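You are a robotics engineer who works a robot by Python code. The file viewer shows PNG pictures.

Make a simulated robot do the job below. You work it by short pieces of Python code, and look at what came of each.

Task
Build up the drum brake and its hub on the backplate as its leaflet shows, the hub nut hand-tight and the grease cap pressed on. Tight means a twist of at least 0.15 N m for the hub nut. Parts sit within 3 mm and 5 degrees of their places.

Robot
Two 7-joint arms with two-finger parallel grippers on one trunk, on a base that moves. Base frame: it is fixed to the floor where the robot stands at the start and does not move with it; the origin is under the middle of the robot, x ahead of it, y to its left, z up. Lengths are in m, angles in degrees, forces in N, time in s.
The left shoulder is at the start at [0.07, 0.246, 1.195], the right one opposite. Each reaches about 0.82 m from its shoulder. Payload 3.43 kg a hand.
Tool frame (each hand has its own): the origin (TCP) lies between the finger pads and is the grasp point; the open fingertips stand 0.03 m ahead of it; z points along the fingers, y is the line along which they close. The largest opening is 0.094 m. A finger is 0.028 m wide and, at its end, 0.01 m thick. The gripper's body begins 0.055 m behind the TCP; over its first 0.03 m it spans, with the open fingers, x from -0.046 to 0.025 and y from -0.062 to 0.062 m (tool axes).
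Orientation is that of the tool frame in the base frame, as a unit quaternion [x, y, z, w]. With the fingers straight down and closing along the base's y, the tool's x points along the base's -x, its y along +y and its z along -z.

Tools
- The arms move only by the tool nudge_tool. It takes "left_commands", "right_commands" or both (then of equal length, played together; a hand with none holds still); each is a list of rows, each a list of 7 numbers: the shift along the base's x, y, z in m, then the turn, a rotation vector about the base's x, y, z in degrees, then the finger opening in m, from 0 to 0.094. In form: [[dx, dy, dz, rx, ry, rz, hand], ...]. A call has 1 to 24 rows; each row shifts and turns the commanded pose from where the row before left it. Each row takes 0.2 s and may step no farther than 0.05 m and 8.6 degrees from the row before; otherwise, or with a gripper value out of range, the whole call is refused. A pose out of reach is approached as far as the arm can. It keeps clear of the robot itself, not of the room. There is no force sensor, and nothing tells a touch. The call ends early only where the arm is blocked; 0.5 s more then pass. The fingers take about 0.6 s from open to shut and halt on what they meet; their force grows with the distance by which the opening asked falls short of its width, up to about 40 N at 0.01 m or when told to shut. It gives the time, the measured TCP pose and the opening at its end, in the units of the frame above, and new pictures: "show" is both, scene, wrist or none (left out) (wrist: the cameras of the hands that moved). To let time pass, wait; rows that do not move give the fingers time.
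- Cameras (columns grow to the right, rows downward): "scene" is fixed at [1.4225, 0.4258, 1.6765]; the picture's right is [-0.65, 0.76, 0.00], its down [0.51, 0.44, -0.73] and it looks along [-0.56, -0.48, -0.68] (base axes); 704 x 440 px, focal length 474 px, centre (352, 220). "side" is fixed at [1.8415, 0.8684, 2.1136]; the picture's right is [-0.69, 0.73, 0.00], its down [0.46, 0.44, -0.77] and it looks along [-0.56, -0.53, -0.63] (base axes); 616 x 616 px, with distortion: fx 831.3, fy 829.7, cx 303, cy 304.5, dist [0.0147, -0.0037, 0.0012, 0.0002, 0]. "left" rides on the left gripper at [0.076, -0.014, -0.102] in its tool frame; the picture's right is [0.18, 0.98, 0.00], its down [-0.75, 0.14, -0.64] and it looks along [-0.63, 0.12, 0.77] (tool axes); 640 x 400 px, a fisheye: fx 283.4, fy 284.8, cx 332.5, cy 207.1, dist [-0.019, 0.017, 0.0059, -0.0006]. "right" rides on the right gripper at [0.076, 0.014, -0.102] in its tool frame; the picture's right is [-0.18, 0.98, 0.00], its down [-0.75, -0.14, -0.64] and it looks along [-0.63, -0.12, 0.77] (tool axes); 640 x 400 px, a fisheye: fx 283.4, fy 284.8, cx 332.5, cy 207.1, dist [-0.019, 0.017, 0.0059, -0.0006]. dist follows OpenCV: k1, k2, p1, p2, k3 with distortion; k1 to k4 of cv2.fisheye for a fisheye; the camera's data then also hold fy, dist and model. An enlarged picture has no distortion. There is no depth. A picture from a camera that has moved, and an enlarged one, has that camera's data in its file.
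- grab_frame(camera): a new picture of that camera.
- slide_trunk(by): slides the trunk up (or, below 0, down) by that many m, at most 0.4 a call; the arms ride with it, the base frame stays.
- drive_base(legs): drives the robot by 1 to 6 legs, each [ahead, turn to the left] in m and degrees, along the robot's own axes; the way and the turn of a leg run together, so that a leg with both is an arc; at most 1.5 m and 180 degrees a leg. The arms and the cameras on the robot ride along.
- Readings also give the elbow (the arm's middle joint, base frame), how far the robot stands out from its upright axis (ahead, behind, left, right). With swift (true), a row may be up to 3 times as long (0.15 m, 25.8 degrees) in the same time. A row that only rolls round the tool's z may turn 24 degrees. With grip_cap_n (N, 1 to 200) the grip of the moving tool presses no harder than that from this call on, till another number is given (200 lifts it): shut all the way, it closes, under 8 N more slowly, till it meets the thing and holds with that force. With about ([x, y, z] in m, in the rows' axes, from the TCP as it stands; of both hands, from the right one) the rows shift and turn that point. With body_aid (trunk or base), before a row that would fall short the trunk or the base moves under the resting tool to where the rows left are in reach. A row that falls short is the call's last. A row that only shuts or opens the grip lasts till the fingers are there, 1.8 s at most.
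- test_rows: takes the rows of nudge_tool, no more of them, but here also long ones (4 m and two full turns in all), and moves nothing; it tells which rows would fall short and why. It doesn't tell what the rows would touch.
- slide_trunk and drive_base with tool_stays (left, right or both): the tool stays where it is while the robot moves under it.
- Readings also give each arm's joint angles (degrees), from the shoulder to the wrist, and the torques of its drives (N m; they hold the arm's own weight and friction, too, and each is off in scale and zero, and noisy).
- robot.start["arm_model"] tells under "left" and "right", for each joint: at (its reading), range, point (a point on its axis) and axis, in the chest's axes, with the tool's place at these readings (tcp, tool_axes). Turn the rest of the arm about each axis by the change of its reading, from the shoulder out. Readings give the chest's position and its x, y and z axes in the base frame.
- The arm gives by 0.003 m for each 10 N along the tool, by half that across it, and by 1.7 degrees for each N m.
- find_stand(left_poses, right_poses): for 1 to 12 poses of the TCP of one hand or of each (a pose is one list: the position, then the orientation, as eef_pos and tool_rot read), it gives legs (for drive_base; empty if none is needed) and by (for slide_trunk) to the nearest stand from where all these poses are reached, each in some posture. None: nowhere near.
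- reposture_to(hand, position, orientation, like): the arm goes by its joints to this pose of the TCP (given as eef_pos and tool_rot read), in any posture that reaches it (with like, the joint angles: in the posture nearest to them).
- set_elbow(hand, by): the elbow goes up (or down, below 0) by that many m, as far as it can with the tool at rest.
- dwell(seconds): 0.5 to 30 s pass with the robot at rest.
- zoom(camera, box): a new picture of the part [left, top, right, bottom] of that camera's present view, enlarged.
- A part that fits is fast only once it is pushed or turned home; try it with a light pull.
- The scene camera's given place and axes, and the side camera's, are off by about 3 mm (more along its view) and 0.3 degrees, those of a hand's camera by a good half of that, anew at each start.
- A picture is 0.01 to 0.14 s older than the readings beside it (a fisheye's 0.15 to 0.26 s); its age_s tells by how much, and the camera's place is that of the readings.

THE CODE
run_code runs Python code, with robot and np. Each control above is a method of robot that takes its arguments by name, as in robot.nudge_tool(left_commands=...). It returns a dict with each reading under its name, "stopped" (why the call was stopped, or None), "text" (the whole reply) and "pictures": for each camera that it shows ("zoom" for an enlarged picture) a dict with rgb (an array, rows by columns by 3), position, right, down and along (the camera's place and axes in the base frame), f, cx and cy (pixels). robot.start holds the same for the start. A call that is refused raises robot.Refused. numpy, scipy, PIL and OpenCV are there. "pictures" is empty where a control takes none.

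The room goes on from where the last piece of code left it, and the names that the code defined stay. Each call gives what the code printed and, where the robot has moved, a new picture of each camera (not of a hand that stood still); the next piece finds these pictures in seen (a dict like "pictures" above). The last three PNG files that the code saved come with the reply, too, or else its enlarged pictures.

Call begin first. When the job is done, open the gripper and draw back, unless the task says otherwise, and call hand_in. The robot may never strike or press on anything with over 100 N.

Request:
begin()

```text
The code runs in /workdir/runs/start0.
clock: 0.0
left_eef_pos: [0.4781, 0.1051, 1.2106]
left_tool_rot: [0.0, 1.0, 0.0, 0.001]
left_grip_width: 0.0939
left_joint angles: [157.4, 15.1, 38.1, 93.9, 1.4, -92.4, 66.4]
left_joint torques: [16.73, 3.5, 3.57, -8.46, -0.16, -0.03, 0.11]
left_elbow: [0.2022, 0.3054, 1.4462]
right_eef_pos: [0.3788, -0.2764, 1.1534]
right_tool_rot: [-0.001, 1.0, 0.0, 0.0]
right_grip_width: 0.0939
right_joint angles: [171.5, 63.5, 30.3, 126.8, -22.8, -108.2, 80.3]
right_joint torques: [7.06, -6.53, 6.66, -3.92, 0.04, -0.04, -0.01]
right_elbow: [0.1153, -0.4977, 1.3314]
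trunk travel left (down, up): [-0.775, 0.065]
robot x, y, heading: [0.0015, -0.0017, -0.3]
stands out: [0.537, 0.272, 0.377, 0.578]
chest position: [0.0091, -0.0007, 1.1956]
chest axes: [[1.0, 0.0, -0.0079], [0.0, 1.0, 0.0001], [0.0079, -0.0001, 1.0]]
at 0 s; pictures: scene, right, left, side
```

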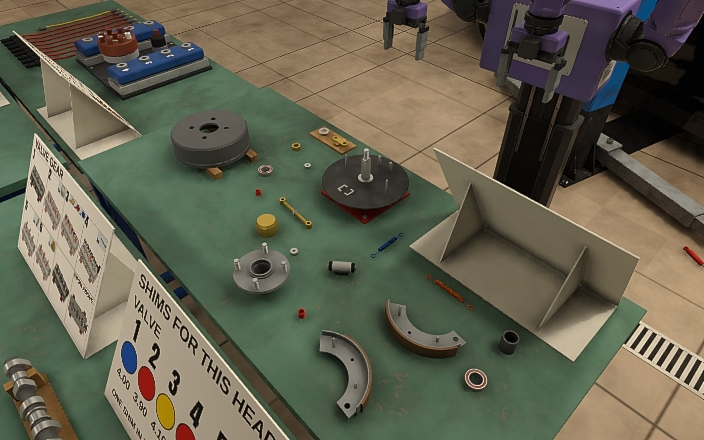

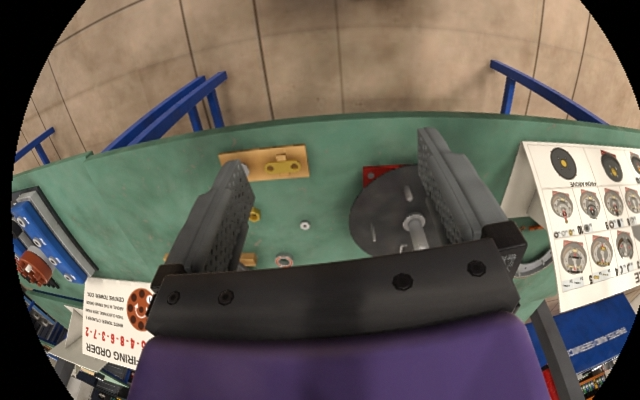

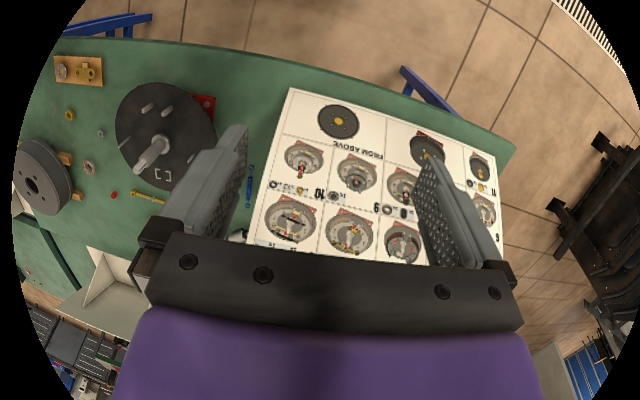

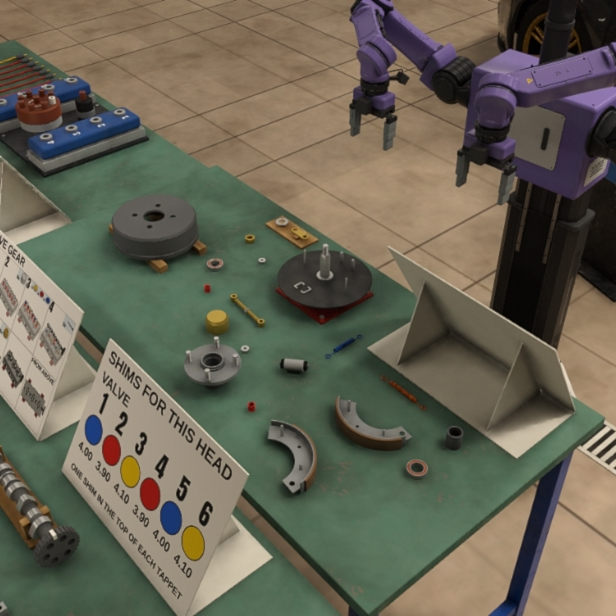

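```python
import time, os
print(robot.start.keys())
print(robot.start['arm_model'])
for k,v in robot.start['pictures'].items():
    print(k, {a:(b if a!='rgb' else b.shape) for a,b in v.items()})
r=robot.zoom(camera='left', box=[240,80,520,280])
print(r['text'])
print({a:(b if a!='rgb' else b.shape) for a,b in r['pictures']['zoom'].items()})
r=robot.zoom(camera='scene', box=[150,100,450,300])
r=robot.zoom(camera='scene', box=[270,230,570,430])
```

```text
dict_keys(['stopped', 'text', 'clock', 'left_eef_pos', 'left_tool_rot', 'left_grip_width', 'left_joint angles', 'left_joint torques', 'left_elbow', 'right_eef_pos', 'right_tool_rot', 'right_grip_width', 'right_joint angles', 'right_joint torques', 'right_elbow', 'trunk travel left (down, up)', 'robot x, y, heading', 'stands out', 'chest position', 'chest axes', 'pictures', 'arm_model'])
{'left': {'at': [157.42, 15.09, 38.09, 93.85, 1.41, -92.39, 66.36], 'range': [[-66.0, 170.0], [-23.0, 147.0], [-147.0, 147.0], [2.0, 144.0], [-164.0, 164.0], [-164.0, 164.0], [-172.0, 172.0]], 'point': [[0.0606, 0.1772, -0.0008], [0.0606, 0.2464, -0.0008], [0.0922, 0.269, 0.0768], [0.1893, 0.3041, 0.2537], [0.2833, 0.2452, 0.2577], [0.4569, 0.106, 0.2106], [0.4578, 0.106, 0.1556]], 'axis': [[0.0, -1.0, 0.0001], [-0.9264, 0.0, 0.3766], [-0.3636, -0.2604, -0.8944], [0.4943, 0.7599, -0.4222], [-0.7634, 0.6118, 0.2073], [-0.8008, -0.3471, 0.488], [-0.0152, -0.0001, 0.9999]], 'slides': [False, False, False, False, False, False, False], 'tcp': [0.4598, 0.1061, 0.0206], 'tool_axes': [[-0.9999, 0.0001, -0.0152], [0.0001, 1.0, 0.0001], [0.0152, 0.0001, -0.9999]]}, 'right': {'at': [171.49, 63.53, 30.26, 126.82, -22.76, -108.22, 80.26], 'range': [[-66.0, 170.0], [-23.0, 147.0], [-147.0, 147.0], [2.0, 144.0], [-164.0, 164.0], [-164.0, 164.0], [-172.0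, 172.0]], 'point': [[0.0606, -0.177, -0.0008], [0.0606, -0.2462, -0.0008], [0.066, -0.3239, 0.0375], [0.1059, -0.4987, 0.1367], [0.1984, -0.4393, 0.1525], [0.3571, -0.2764, 0.1516], [0.358, -0.2764, 0.0966]], 'axis': [[0.0, -1.0, 0.0001], [0.9901, 0.0, -0.1402], [0.0625, -0.8951, 0.4414], [-0.3905, 0.3851, 0.8362], [0.6978, 0.7163, -0.004], [0.862, -0.1442, -0.4859], [0.0166, 0.0002, -0.9999]], 'slides': [False, False, False, False, False, False, False], 'tcp': [0.3603, -0.2763, -0.0384], 'tool_axes': [[-0.9999, -0.0026, -0.0166], [-0.0026, 1.0, 0.0002], [0.0166, 0.0002, -0.9999]]}}
scene {'position': array([1.4225, 0.4258, 1.6765]), 'right': array([-0.6536,  0.7568,  0.    ]), 'down': array([ 0.5141,  0.444 , -0.7339]), 'along': array([-0.5554, -0.4797, -0.6793]), 'f': 473.5, 'cx': 352.0, 'cy': 220.0, 'age_s': 0.065, 'rgb': (440, 704, 3)}
right {'position': array([ 0.3032, -0.2624,  1.2562]), 'right': array([0.1813, 0.9834, 0.0029]), 'down': array([ 0.7532, -0.1408,  0.6425]), 'along': array([ 0.6323, -0.1143, -0.7663]), 'f': 283.4, 'cx': 332.5, 'cy': 207.1, 'fy': 284.8, 'dist': array([-0.019 ,  0.017 ,  0.0059, -0.0006]), 'model': 'fisheye', 'age_s': 0.177, 'rgb': (400, 640, 3)}
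left {'position': array([0.403 , 0.0921, 1.3128]), 'right': array([-1.841e-01,  9.829e-01, -3.000e-04]), 'down': array([0.7546, 0.1415, 0.6407]), 'along': array([ 0.6298,  0.1177, -0.7677]), 'f': 283.4, 'cx': 332.5, 'cy': 207.1, 'fy': 284.8, 'dist': array([-0.019 ,  0.017 ,  0.0059, -0.0006]), 'model': 'fisheye', 'age_s': 0.224, 'rgb': (400, 640, 3)}
side {'position': array([1.8415, 0.8684, 2.1136]), 'right': array([-0.6881,  0.7256,  0.    ]), 'down': array([ 0.4591,  0.4354, -0.7744]), 'along': array([-0.5619, -0.5329, -0.6328]), 'f': 831.3, 'cx': 303.0, 'cy': 304.5, 'fy': 829.7, 'dist': array([ 0.0147, -0.0037,  0.0012,  0.0002,  0.    ]), 'model': 'radial', 'age_s': 0.115, 'rgb': (616, 616, 3)}
1.85 times; it has an f, cx and cy of its own
{'position': array([0.403 , 0.0921, 1.3128]), 'right': array([-1.841e-01,  9.829e-01, -3.000e-04]), 'down': array([0.7546, 0.1415, 0.6407]), 'along': array([ 0.6298,  0.1177, -0.7677]), 'f': 523.9, 'cx': 191.7, 'cy': 389.3, 'age_s': 0.224, 'rgb': (640, 640, 3)}
at 0 s; pictures: 002_zoom.png, 003_zoom.png, 004_zoom.png
```

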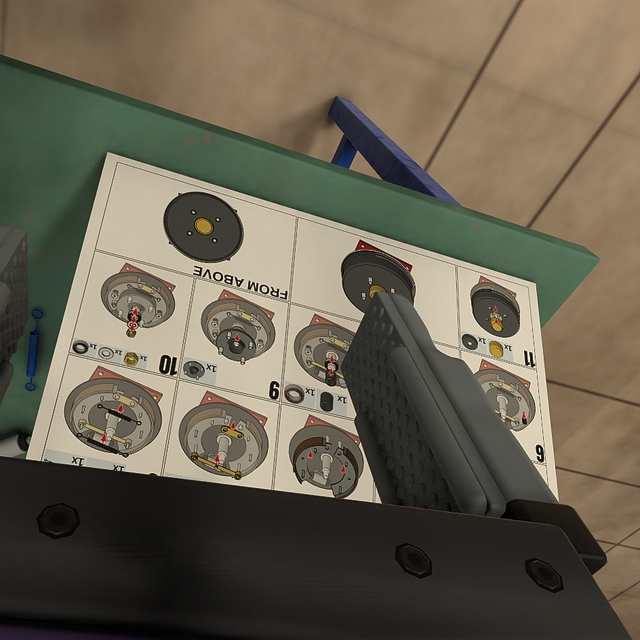

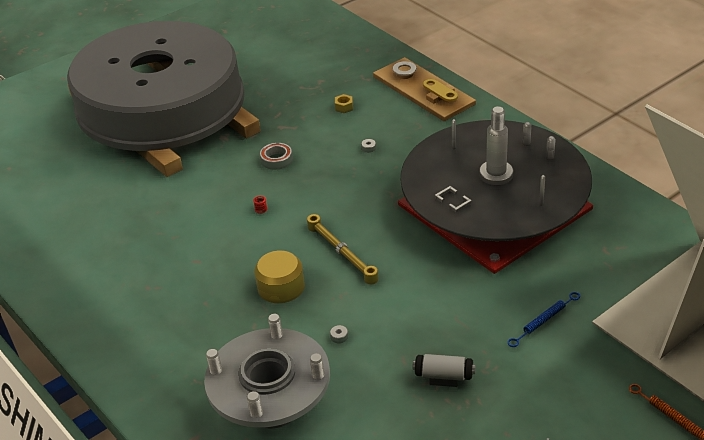

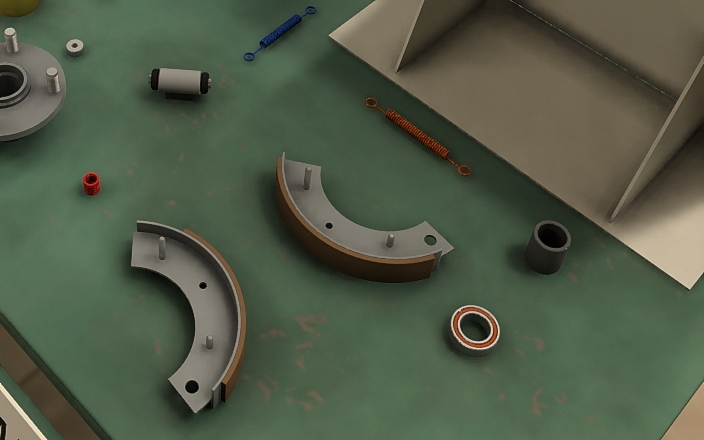

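```python
lib = r'''
import numpy as np, cv2, time
from scipy.spatial.transform import Rotation as Rot
from PIL import Image, ImageDraw
np.set_printoptions(precision=4, suppress=True, linewidth=160)
def camR(c):
    M=np.array([c['right'],c['down'],c['along']],float).T
    u,s,vt=np.linalg.svd(M); return u@vt
def ray(c,uv):
    u,v=uv
    fx=c['f']; fy=c.get('fy',fx)
    m=c.get('model')
    if m=='fisheye':
        K=np.array([[fx,0,c['cx']],[0,fy,c['cy']],[0,0,1.]])
        p=cv2.fisheye.undistortPoints(np.array([[[u,v]]],float),K,np.array(c['dist'],float))[0,0]
    elif m=='radial':
        K=np.array([[fx,0,c['cx']],[0,fy,c['cy']],[0,0,1.]])
        p=cv2.undistortPoints(np.array([[[u,v]]],float),K,np.array(c['dist'],float))[0,0]
    else:
        p=[(u-c['cx'])/fx,(v-c['cy'])/fy]
    d=camR(c)@np.array([p[0],p[1],1.]); return np.array(c['position'],float), d/np.linalg.norm(d)
def proj(c,P):
    P=np.atleast_2d(np.array(P,float)); q=(P-np.array(c['position']))@camR(c)
    fx=c['f']; fy=c.get('fy',fx); m=c.get('model')
    K=np.array([[fx,0,c['cx']],[0,fy,c['cy']],[0,0,1.]])
    if m=='fisheye':
        o=cv2.fisheye.projectPoints(q[None].copy(),np.zeros(3),np.zeros(3),K,np.array(c['dist'],float))[0][0]
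    elif m=='radial':
        o=cv2.projectPoints(q.copy(),np.zeros(3),np.zeros(3),K,np.array(c['dist'],float))[0][:,0]
    else:
        o=np.c_[q[:,0]/q[:,2]*fx+c['cx'],q[:,1]/q[:,2]*fy+c['cy']]
    return o if len(o)>1 else o[0]
def onz(c,uv,z):
    o,d=ray(c,uv); return o+d*(z-o[2])/d[2]
def tri(*obs):
    A=np.zeros((3,3)); b=np.zeros(3); L=[]
    for c,uv in obs:
        o,d=ray(c,uv); M=np.eye(3)-np.outer(d,d); A+=M; b+=M@o; L.append((o,M))
    p=np.linalg.solve(A,b)
    return p, np.array([np.linalg.norm(M@(p-o)) for o,M in L])
def save(a,name):
    if isinstance(a,dict): a=a['rgb']
    Image.fromarray(np.ascontiguousarray(a).astype(np.uint8)).save(name)
'''
open('lib1.py','w').write(lib); exec(lib)
S=robot.start['pictures']
for n,a,b in [('spindle top',(366.5,150),(325,245)),('nut',(296,146),(250,238)),('bearing',(475.5,378.5),(417,468)),('washer',(294,251),(245,348)),('leaf top corner',(433.5,148),(389,247)),('leaf base corner',(409,247),(368,349)),('leaf base corner2',(573,361),(520,456)),('leaf top corner2',(639,257),(554,356))]:
    print(n,tri((S['scene'],a),(S['side'],b)))
print(tri((S['left'],(291,88)),(S['right'],(523,141))))
```

```text
spindle top (array([ 0.6545, -0.1882,  0.9998]), array([0.0039, 0.0039]))
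nut (array([ 0.9136, -0.1574,  1.1606]), array([0.001, 0.001]))
bearing (array([0.9235, 0.3049, 0.8414]), array([0.001, 0.001]))
washer (array([ 0.9005, -0.2124,  0.8187]), array([0.0026, 0.0026]))
leaf top corner (array([0.668 , 0.0058, 1.0971]), array([0.0051, 0.0051]))
leaf base corner (array([ 0.6801, -0.0207,  0.7899]), array([0.0008, 0.0008]))
leaf base corner2 (array([0.7575, 0.4314, 0.8352]), array([0.0018, 0.0018]))
leaf top corner2 (array([0.7311, 0.4383, 1.106 ]), array([0.0094, 0.0094]))
(array([0.5428, 0.0481, 0.855 ]), array([0.0012, 0.0012]))
at 0 s; pictures: none, as the robot has not moved
```

```python
print(tri((S['scene'],(296,146)),(S['left'],(70,115)),(S['right'],(255,215))))
print(tri((S['scene'],(307,165.5)),(S['left'],(101,134)),(S['right'],(305,226))))
print(tri((S['scene'],(366.5,150)),(S['left'],(137,168))))
for n,a in [('leaf base corner',(409,247)),('leaf base corner2',(573,361)),('tablecorner',(645,311)),('drum',(210,140)),('hub',(261,272)),('shoeA',(345,370)),('shoeB',(420,330)),('cyl',(342,268)),('bearing big',(475,380)),('spacer',(510,345)),('strut',(296,213)),('cap',(266,225)),('blue',(387,245)),('orange',(449,291)),('red1',(258,193)),('red2',(301,314)),('w1',(307,166)),('w2',(294,252)),('sb',(265,171)),('nut',(296,147)),('board',(333,140))]:
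    print(n,onz(S['scene'],a,0.85))
print(onz(S['left'],(291,88),0.85),onz(S['left'],(495,160),0.85))
```

```text
(array([ 0.6236, -0.4766,  0.8613]), array([0.0131, 0.008 , 0.0054]))
(array([ 0.6692, -0.3861,  0.8593]), array([0.0115, 0.0085, 0.0032]))
(array([ 0.6489, -0.1869,  0.9928]), array([0.0094, 0.0094]))
leaf base corner [0.7294 0.0095 0.85  ]
leaf base corner2 [0.7713 0.4311 0.85  ]
tablecorner [0.555  0.5003 0.85  ]
drum [ 0.7583 -0.7376  0.85  ]
hub [ 1.0164 -0.2011  0.85  ]
shoeA [1.0754 0.1083 0.85  ]
shoeB [0.9072 0.1653 0.85  ]
cyl [ 0.8857 -0.0684  0.85  ]
bearing big [0.931  0.3072 0.85  ]
spacer [0.8187 0.3217 0.85  ]
strut [ 0.8219 -0.2861  0.85  ]
cap [ 0.9037 -0.311   0.85  ]
blue [ 0.7588 -0.035   0.85  ]
orange [0.7814 0.1556 0.85  ]
red1 [ 0.8326 -0.4238  0.85  ]
red2 [ 1.0388 -0.0481  0.85  ]
w1 [ 0.6566 -0.4099  0.85  ]
w2 [ 0.9229 -0.1892  0.85  ]
sb [ 0.7533 -0.4847  0.85  ]
nut [ 0.6088 -0.5051  0.85  ]
board [ 0.5056 -0.445   0.85  ]
[0.5431 0.048  0.85  ] [0.5935 0.4752 0.85  ]
at 0 s; pictures: none, as the robot has not moved
```

```python
lib2 = r'''
ST={}
def upd(r):
    for k,v in r.items():
        if k not in ('pictures','text'): ST[k]=v
    return r
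def pos(h): return np.array(ST[h+'_eef_pos'],float)
def rot(h): return Rot.from_quat(ST[h+'_tool_rot'])
R0=Rot.from_quat([0,1,0,0])
def down(yaw=0,pitch=0,roll=0):
    # pitch>0: fingers lean to point ahead (before yaw)
    return Rot.from_euler('z',yaw,degrees=True)*Rot.from_euler('y',-pitch,degrees=True)*Rot.from_euler('x',roll,degrees=True)*R0
GR={'left':0.094,'right':0.094}
def mkrows(p0,r0,p1,r1,g,step=0.04,astep=8.0,nmin=1):
    dp=np.array(p1,float)-p0; rv=(r1*r0.inv()).as_rotvec(degrees=True)
    n=max(nmin,int(np.ceil(np.linalg.norm(dp)/step)),int(np.ceil(np.linalg.norm(rv)/astep)))
    return [[*map(float,dp/n),*map(float,rv/n),float(g)] for _ in range(n)]
def send(h,rows,**kw):
    r=None
    for i in range(0,len(rows),24):
        r=upd(robot.nudge_tool(**{h+'_commands':rows[i:i+24]},**kw))
        if r['stopped']:
            print('STOPPED',r['stopped']); break
    return r
def stat(h):
    R=rot(h); e=(R*R0.inv()).as_euler('ZYX',degrees=True)
    print(h,'pos',pos(h),'yaw %.2f pitch %.2f roll %.2f'%(e[0],-e[1],e[2]),'grip',ST[h+'_grip_width'],'q',ST[h+'_joint angles'],'t',ST.get('clock'))
def move(h,p=None,R=None,g=None,step=0.04,astep=8.0,q=False,**kw):
    if g is not None: GR[h]=g
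    p1=pos(h) if p is None else np.array(p,float); R1=rot(h) if R is None else R
    r=send(h,mkrows(pos(h),rot(h),p1,R1,GR[h],step,astep),**kw)
    if not q: stat(h)
    return r
def test(h,p,R):
    dp=np.array(p,float)-pos(h); rv=(R*rot(h).inv()).as_rotvec(degrees=True)
    r=robot.test_rows(**{h+'_commands':[[*map(float,dp),*map(float,rv),GR[h]]]}); print(r['text']); return r
def zoom(cam,box): return robot.zoom(camera=cam,box=[int(round(b)) for b in box])['pictures']['zoom']
def grab(cam): return robot.grab_frame(camera=cam)['pictures'][cam]
'''
open('lib2.py','w').write(lib2); exec(lib2)
upd(robot.start)
test('left',[0.44,0.27,1.17],down(-6,30))
r=move('left',[0.44,0.27,1.17],down(-6,30))
print(r['text'])
```

```text
every row is in reach
left pos [0.4364 0.2729 1.1698] yaw -5.96 pitch 29.46 roll 0.15 grip 0.0939 q [172.0, 75.6, 34.0, 133.8, -56.2, -91.3, 73.3] t 2.5
clock: 2.5
left_eef_pos: [0.4364, 0.2729, 1.1698]
left_tool_rot: [0.05, 0.966, -0.012, 0.254]
left_grip_width: 0.0939
left_joint angles: [172.0, 75.6, 34.0, 133.8, -56.2, -91.3, 73.3]
left_joint torques: [51.2, -7.16, 6.15, -4.58, -0.55, 0.15, 0.12]
left_elbow: [0.1057, 0.5231, 1.2778]
right_eef_pos: [0.3784, -0.2768, 1.1534]
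right_tool_rot: [-0.002, 1.0, 0.0, 0.0]
right_grip_width: 0.0939
right_joint angles: [171.4, 63.5, 30.3, 126.8, -22.8, -108.2, 80.2]
right_joint torques: [7.1, -6.41, 6.6, -3.95, 0.01, -0.04, 0.0]
right_elbow: [0.1151, -0.4991, 1.331]
left joints allow a turn about the tool's z of: [250.0, -100.0]
trunk travel left (down, up): [-0.775, 0.065]
robot x, y, heading: [0.0015, -0.0017, -0.3]
stands out: [0.47, 0.272, 0.597, 0.577]
chest position: [0.0089, -0.0002, 1.1955]
chest axes: [[1.0, 0.0, -0.0077], [0.0, 1.0, -0.0004], [0.0077, 0.0004, 1.0]]
at 3 s; pictures: scene, left, side
```

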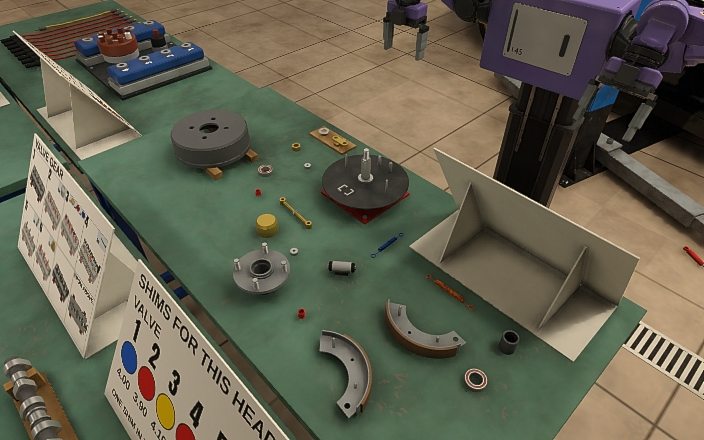

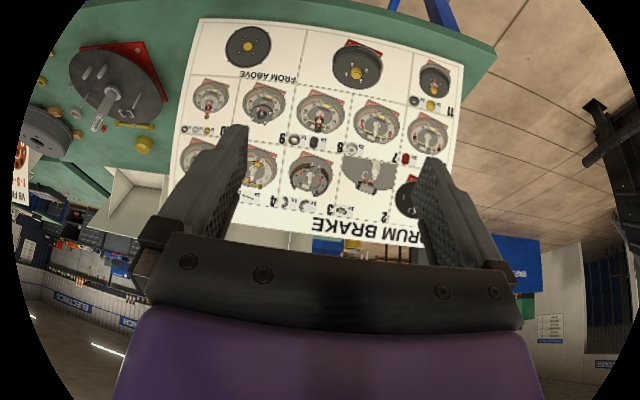

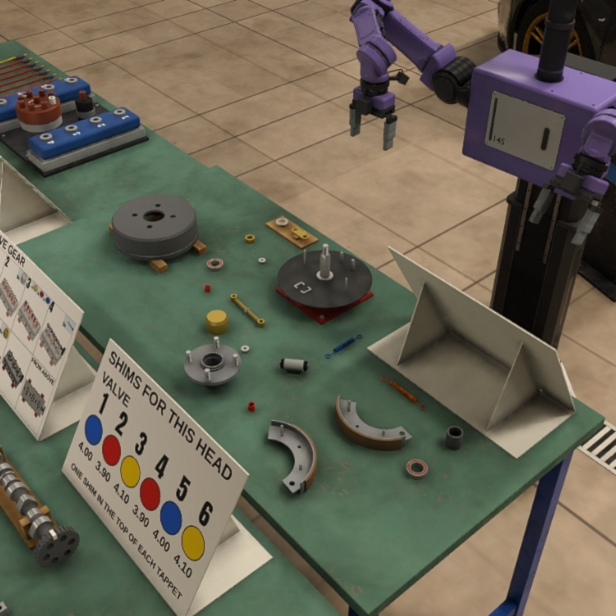

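```python
r=upd(robot.set_elbow(hand='left',by=-0.12)); stat('left'); print(ST['left_elbow'],ST['left_joint torques'])
test('left',[0.50,0.27,1.15],down(-6,52))
r=move('left',[0.50,0.27,1.15],down(-6,52))
print(ST['left_elbow'],ST['left_joint torques'])
```

```text
left pos [0.4377 0.2749 1.1724] yaw -5.94 pitch 29.93 roll 0.05 grip 0.0939 q [65.4, 75.6, 146.0, 133.6, -54.4, -120.1, 87.3] t 5.3
[0.1621, 0.5237, 1.1782] [12.21, 4.89, 6.16, -2.53, -0.48, -0.06, 0.13]
every row is in reach
left pos [0.5016 0.2666 1.1469] yaw -5.82 pitch 51.81 roll -0.36 grip 0.0939 q [55.1, 82.1, 139.9, 137.8, -97.9, -81.0, 74.7] t 7.3
[0.1315, 0.5299, 1.1826] [11.16, 6.62, 6.65, -1.1, -0.89, 0.33, 0.14]
at 7 s; pictures: scene, left, side
```

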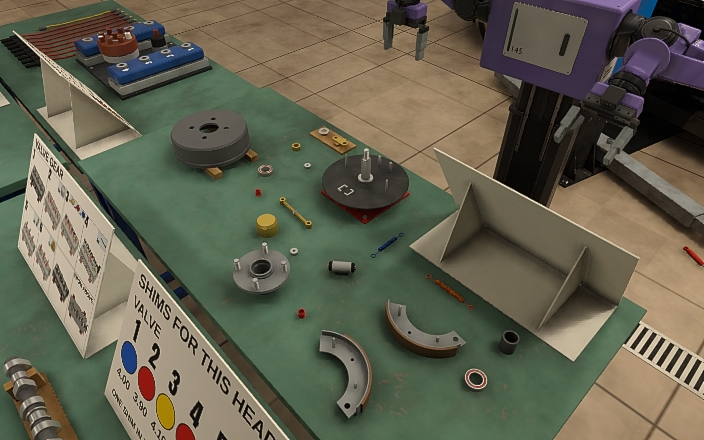

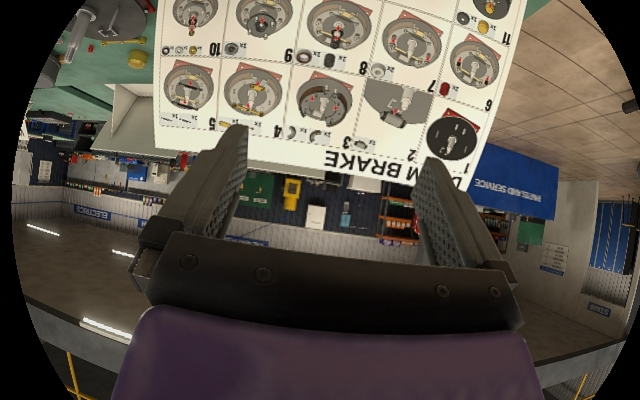

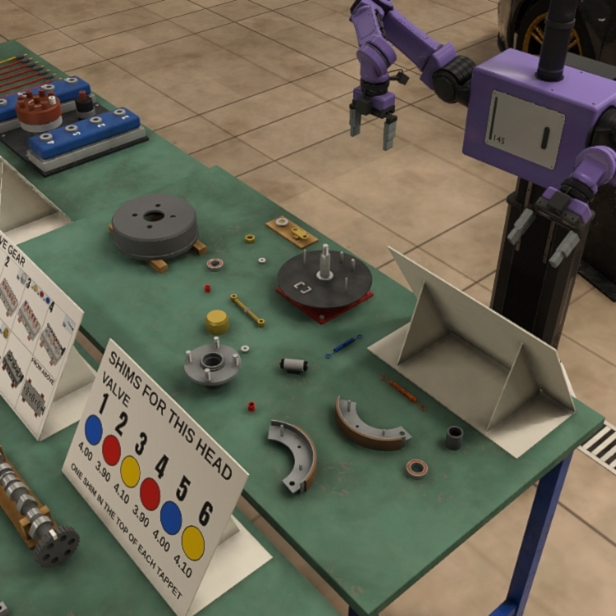

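```python
def zs(cam,box,name,flip=True,scale=1.0):
    z=zoom(cam,box); a=z['rgb']
    if flip: a=a[::-1,::-1]
    if scale!=1: a=cv2.resize(np.ascontiguousarray(a),None,fx=scale,fy=scale,interpolation=cv2.INTER_CUBIC)
    save(a,name); return z
z=zs('left',[360,60,490,190],'a.png',scale=1.5)
z=zs('left',[255,45,365,155],'b.png',scale=1.5)
z=zs('left',[155,35,290,150],'c.png',scale=1.5)
```

```text
at 7 s; pictures: a.png, b.png, c.png
```

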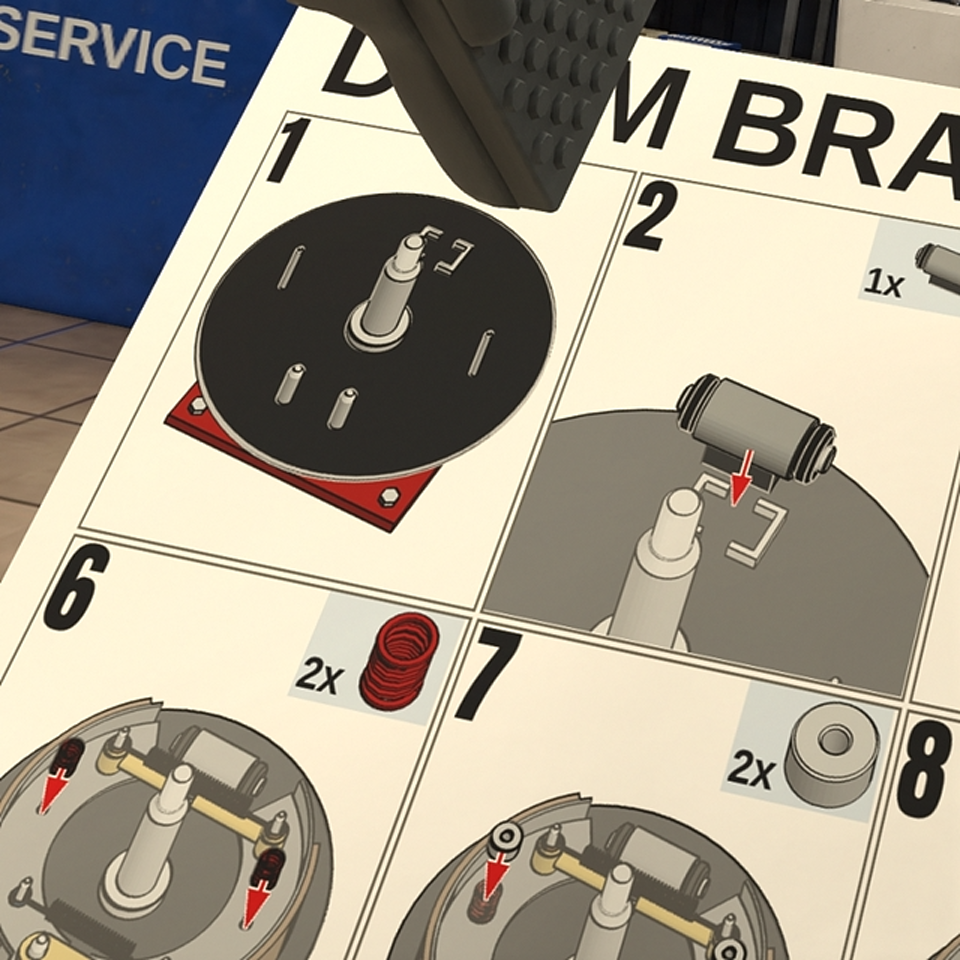

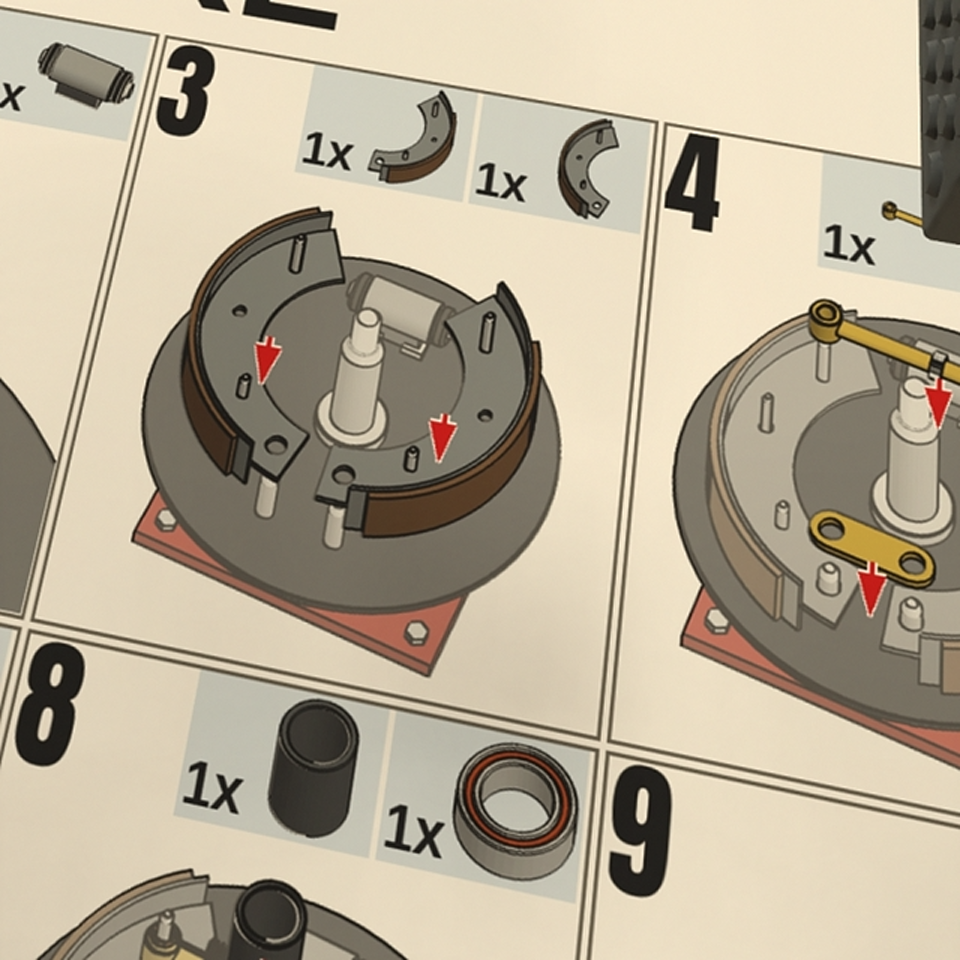

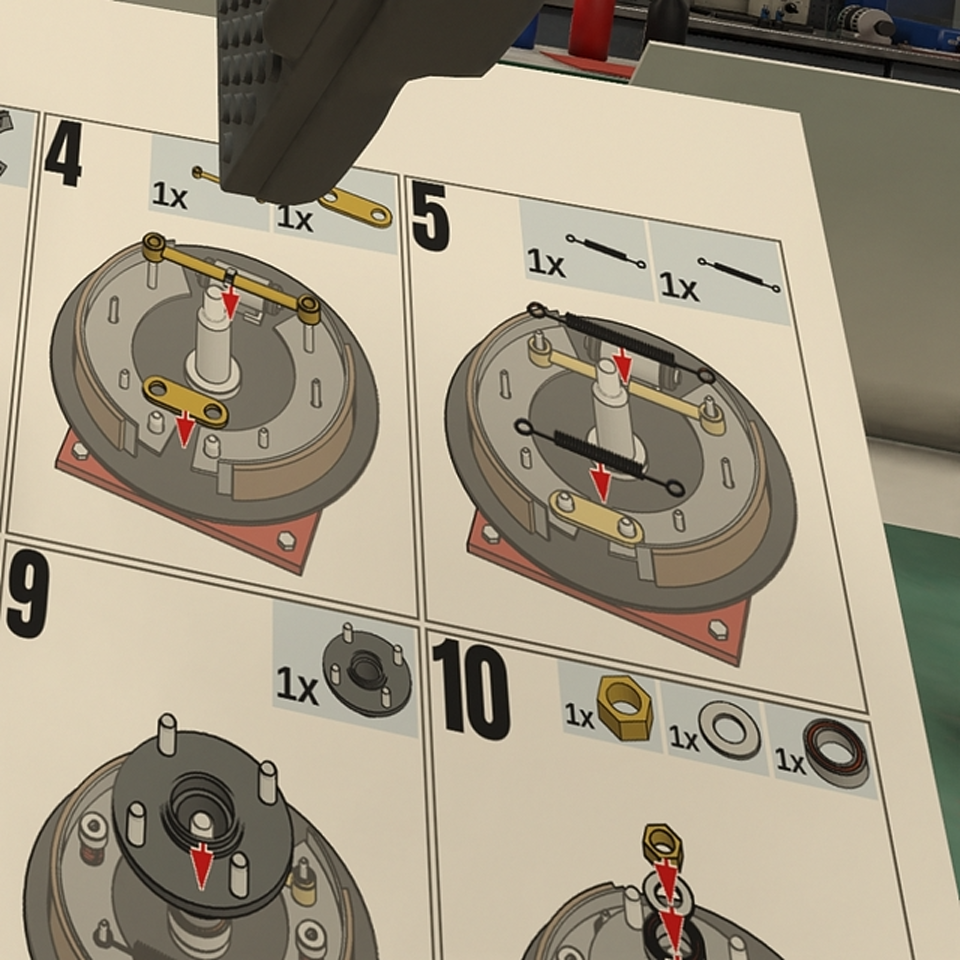

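```python
r=move('left',[0.50,0.26,1.10],down(-6,40))
z=zs('left',[360,30,520,190],'a.png',scale=1.5)
z=zs('left',[260,20,400,160],'b.png',scale=1.5)
z=zs('left',[140,10,290,160],'c.png',scale=1.5)
```

```text
left pos [0.4997 0.2602 1.0982] yaw -6.45 pitch 40.05 roll 0.28 grip 0.0939 q [62.6, 76.9, 127.6, 133.4, -91.0, -89.2, 75.6] t 8.2
at 8 s; pictures: scene, left, side, a.png, b.png, c.png
```

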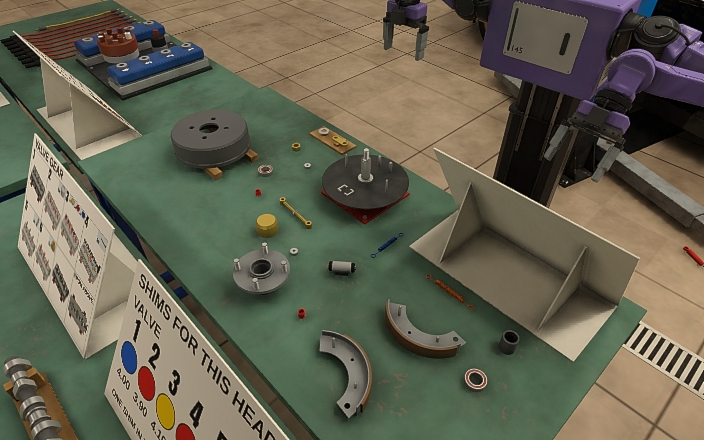

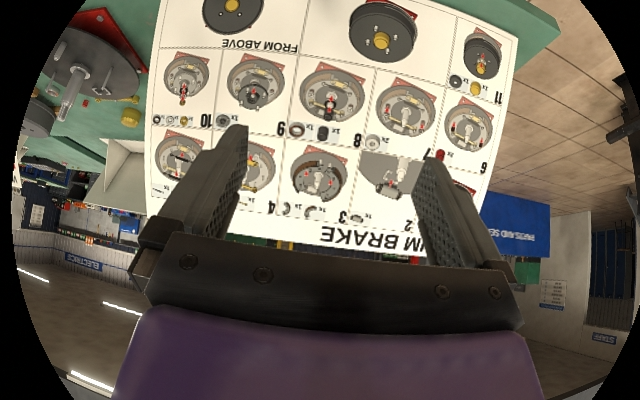

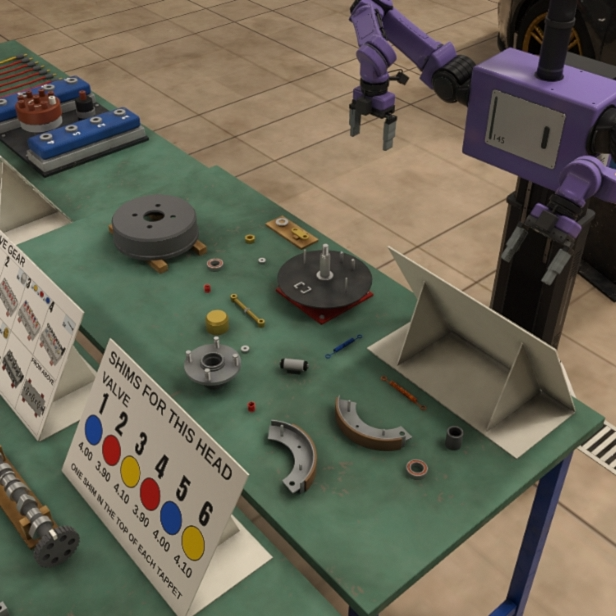

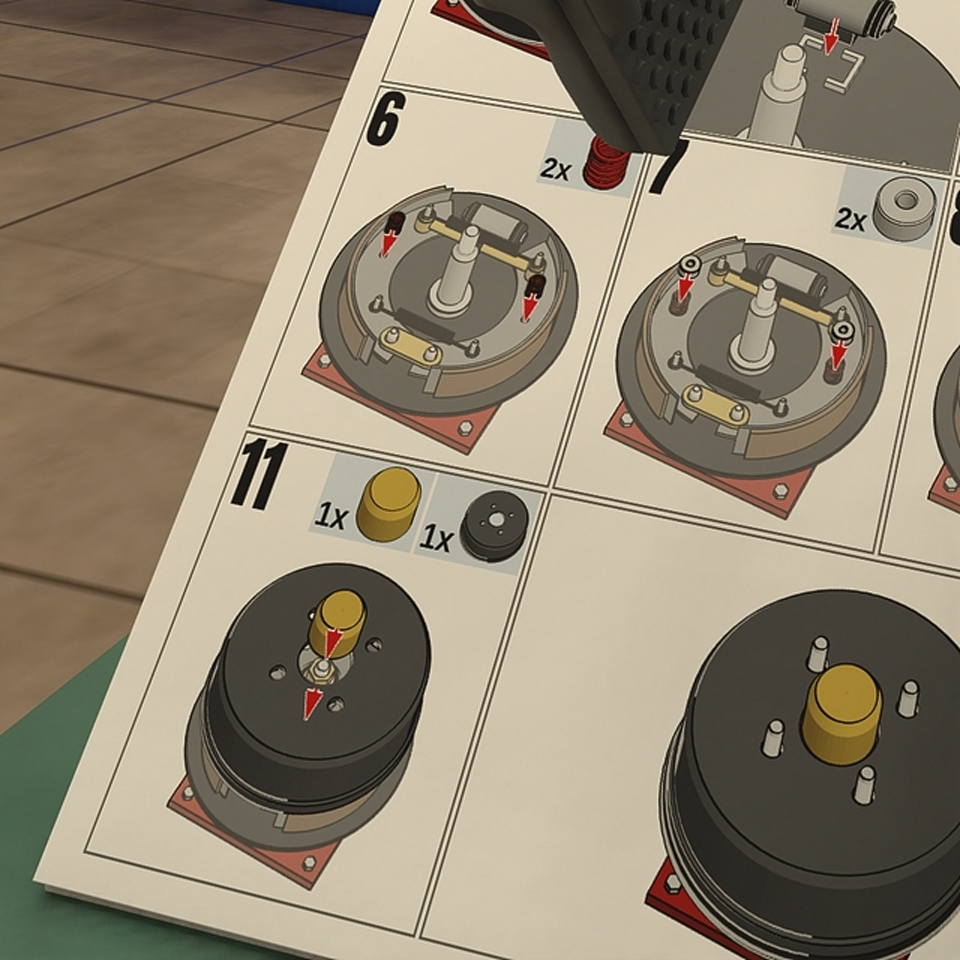

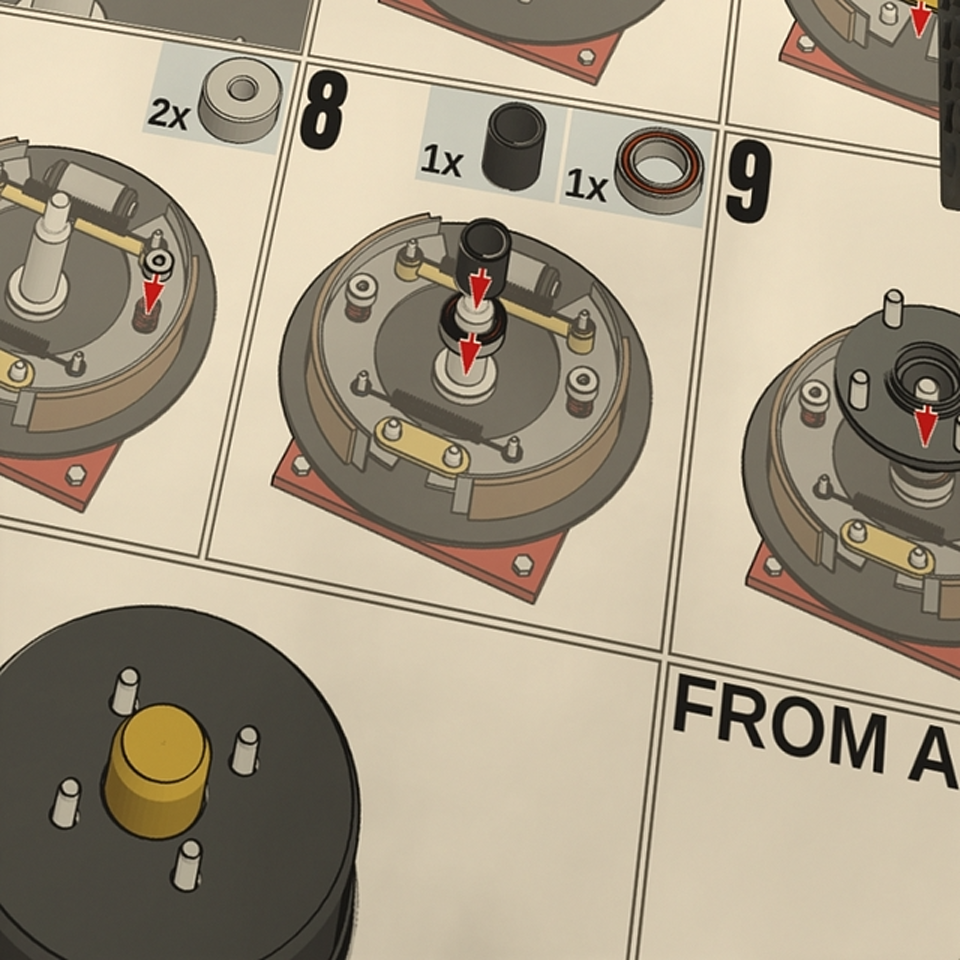

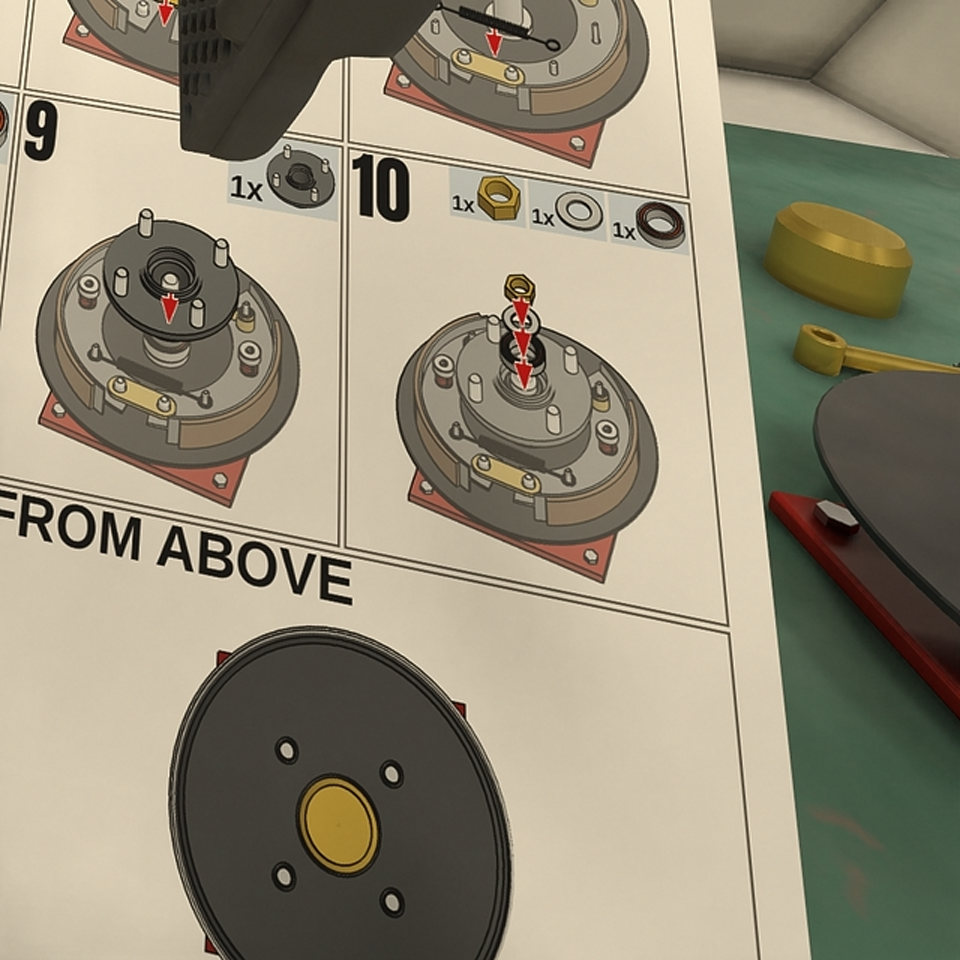

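```python
r=move('left',[0.42,0.22,1.2],down(0,10))
for uv in [(100,152),(200,131),(300,117),(400,112),(500,115),(600,125)]:
    print(onz(S['right'],uv,0.855))
for uv in [(150,40),(250,56),(400,92),(515,146)]:
    print(onz(S['left'],uv,0.855))
for uv in [(645,311),(565,440),(318,440),(70,165),(255,88),(450,195)]:
    print('scene',onz(S['scene'],uv,0.855))
print('feet',onz(S['right'],(225,73),0.0),onz(S['right'],(492,62),0.0),onz(S['left'],(403,68),0.0))
def relcam(c,p,R):
    return R.inv().apply(np.array(c['position'])-p), (R.inv()*Rot.from_matrix(camR(c))).as_rotvec(degrees=True)
print(relcam(S['left'],np.array(robot.start['left_eef_pos']),Rot.from_quat(robot.start['left_tool_rot'])))
print(relcam(S['right'],np.array(robot.start['right_eef_pos']),Rot.from_quat(robot.start['right_tool_rot'])))
for i in range(3):
    rr=robot.grab_frame(camera='left'); c=rr['pictures']['left']
    print(relcam(c,pos('left'),rot('left')), rr.keys())
print(ST['left_eef_pos'],ST['left_tool_rot'])
```

```text
left pos [0.4205 0.2191 1.2028] yaw 0.10 pitch 9.98 roll 0.22 grip 0.0939 q [103.6, 60.6, 109.8, 120.6, -23.3, -139.4, 116.1] t 9.5
[ 0.4054 -0.7586  0.855 ]
[ 0.4343 -0.5071  0.855 ]
[ 0.4518 -0.3384  0.855 ]
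[ 0.469  -0.1878  0.855 ]
[ 0.4894 -0.0114  0.855 ]
[0.5191 0.2614 0.855 ]
[ 0.4694 -0.2159  0.855 ]
[ 0.4944 -0.0255  0.855 ]
[0.5128 0.2273 0.855 ]
[0.5476 0.5038 0.855 ]
scene [0.5602 0.4999 0.855 ]
scene [0.9309 0.4798 0.855 ]
scene [1.2054 0.1619 0.855 ]
scene [ 1.1102 -0.9322  0.855 ]
scene [ 0.445  -0.8869  0.855 ]
scene [ 0.5019 -0.0186  0.855 ]
feet [ 0.4672 -0.7883  0.    ] [0.6001 0.4556 0.    ] [0.5979 0.4608 0.    ]
(array([ 0.0749, -0.013 , -0.1023]), array([-33.0731, -27.4489,  75.9735]))
(array([ 0.0756,  0.0142, -0.1028]), array([-29.1548, -34.8078,  96.0482]))
(array([ 0.0751, -0.013 , -0.1028]), array([-33.2926, -27.5606,  75.8294])) dict_keys(['stopped', 'text', 'taken', 'pictures'])
(array([ 0.0751, -0.013 , -0.1028]), array([-33.2926, -27.5606,  75.8294])) dict_keys(['stopped', 'text', 'taken', 'pictures'])
(array([ 0.0751, -0.013 , -0.1028]), array([-33.2926, -27.5606,  75.8294])) dict_keys(['stopped', 'text', 'taken', 'pictures'])
[0.4205, 0.2191, 1.2028] [-0.001, 0.996, 0.002, 0.087]
at 9 s; pictures: scene, left, side
```

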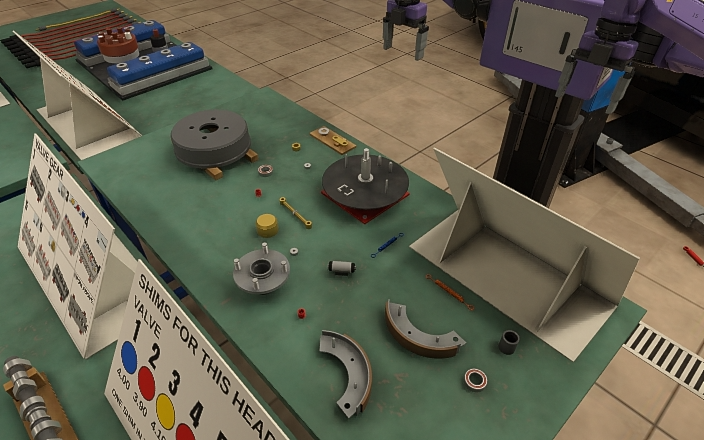

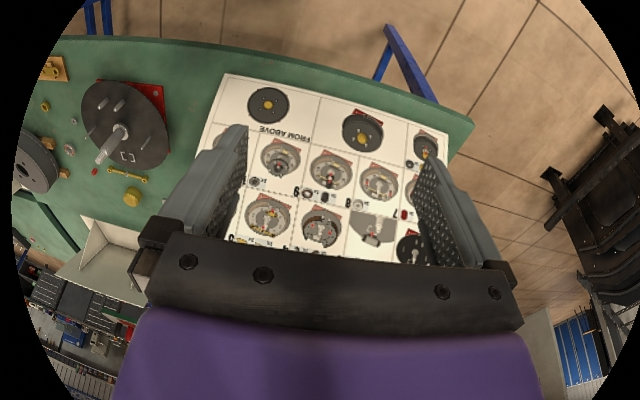

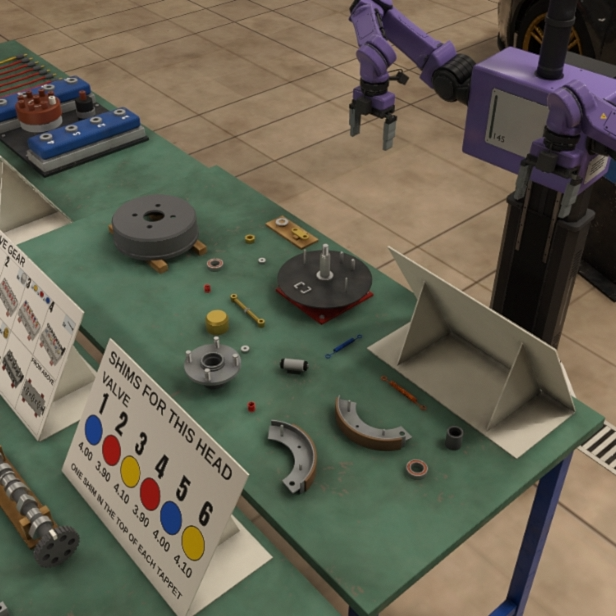

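```python
r=upd(robot.slide_trunk(by=0.06)); print(r['stopped'],ST['chest position'])
r=move('right',[0.38,-0.25,1.25],down(0,0))
def goto(x,y,hd,back=False,**kw):
    x0,y0,h0=ST['robot x, y, heading']
    dx,dy=x-x0,y-y0; d=np.hypot(dx,dy); a=np.degrees(np.arctan2(dy,dx))
    if back: a+=180; d=-d
    w=lambda t:(t+180)%360-180
    legs=[[0,w(a-h0)],[d,0],[0,w(hd-a)]] if abs(d)>0.005 else [[0,w(hd-h0)]]
    legs=[[float(a),float(b)] for a,b in legs if abs(a)>0.002 or abs(b)>0.2]
    print(legs)
    r=upd(robot.drive_base(legs=legs,**kw)); print(r['stopped'],ST['robot x, y, heading']); return r
r=goto(0.15,-0.14,-6.4)
print(r['text'])
```

```text
None [0.0092, -0.0005, 1.2581]
right pos [ 0.3763 -0.2517  1.2498] yaw 0.23 pitch -0.00 roll 0.00 grip 0.0939 q [166.7, 60.2, 40.6, 124.3, -16.1, -112.1, 85.6] t 12.6
[[0.0, -42.663142481799696], [0.20292643987415734, 0.0], [0.0, 36.5631424817997]]
None [0.1456, -0.1327, -5.0]
clock: 18.4
left_eef_pos: [0.5835, 0.0503, 1.2612]
left_tool_rot: [0.041, 0.995, -0.002, 0.088]
left_grip_width: 0.0939
left_joint angles: [103.2, 59.7, 109.3, 119.0, -24.2, -139.2, 115.1]
left_joint torques: [14.96, 0.72, 6.55, -3.17, -0.32, -0.09, 0.08]
left_elbow: [0.4214, 0.3267, 1.3065]
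right_eef_pos: [0.4995, -0.4144, 1.2498]
right_tool_rot: [0.042, 0.999, -0.001, 0.001]
right_grip_width: 0.0939
right_joint angles: [165.2, 58.8, 40.7, 122.7, -16.5, -111.2, 84.3]
right_joint torques: [7.25, -6.05, 6.45, -4.72, -0.03, 0.04, -0.04]
right_elbow: [0.2356, -0.6255, 1.4147]
trunk travel left (down, up): [-0.84, 0.0]
robot x, y, heading: [0.1456, -0.1327, -5.0]
stands out: [0.455, 0.272, 0.555, 0.562]
chest position: [0.1471, -0.1317, 1.2615]
chest axes: [[0.9963, -0.0856, -0.0003], [0.0856, 0.9963, -0.0004], [0.0003, 0.0004, 1.0]]
at 18 s; pictures: scene, right, left, side
```

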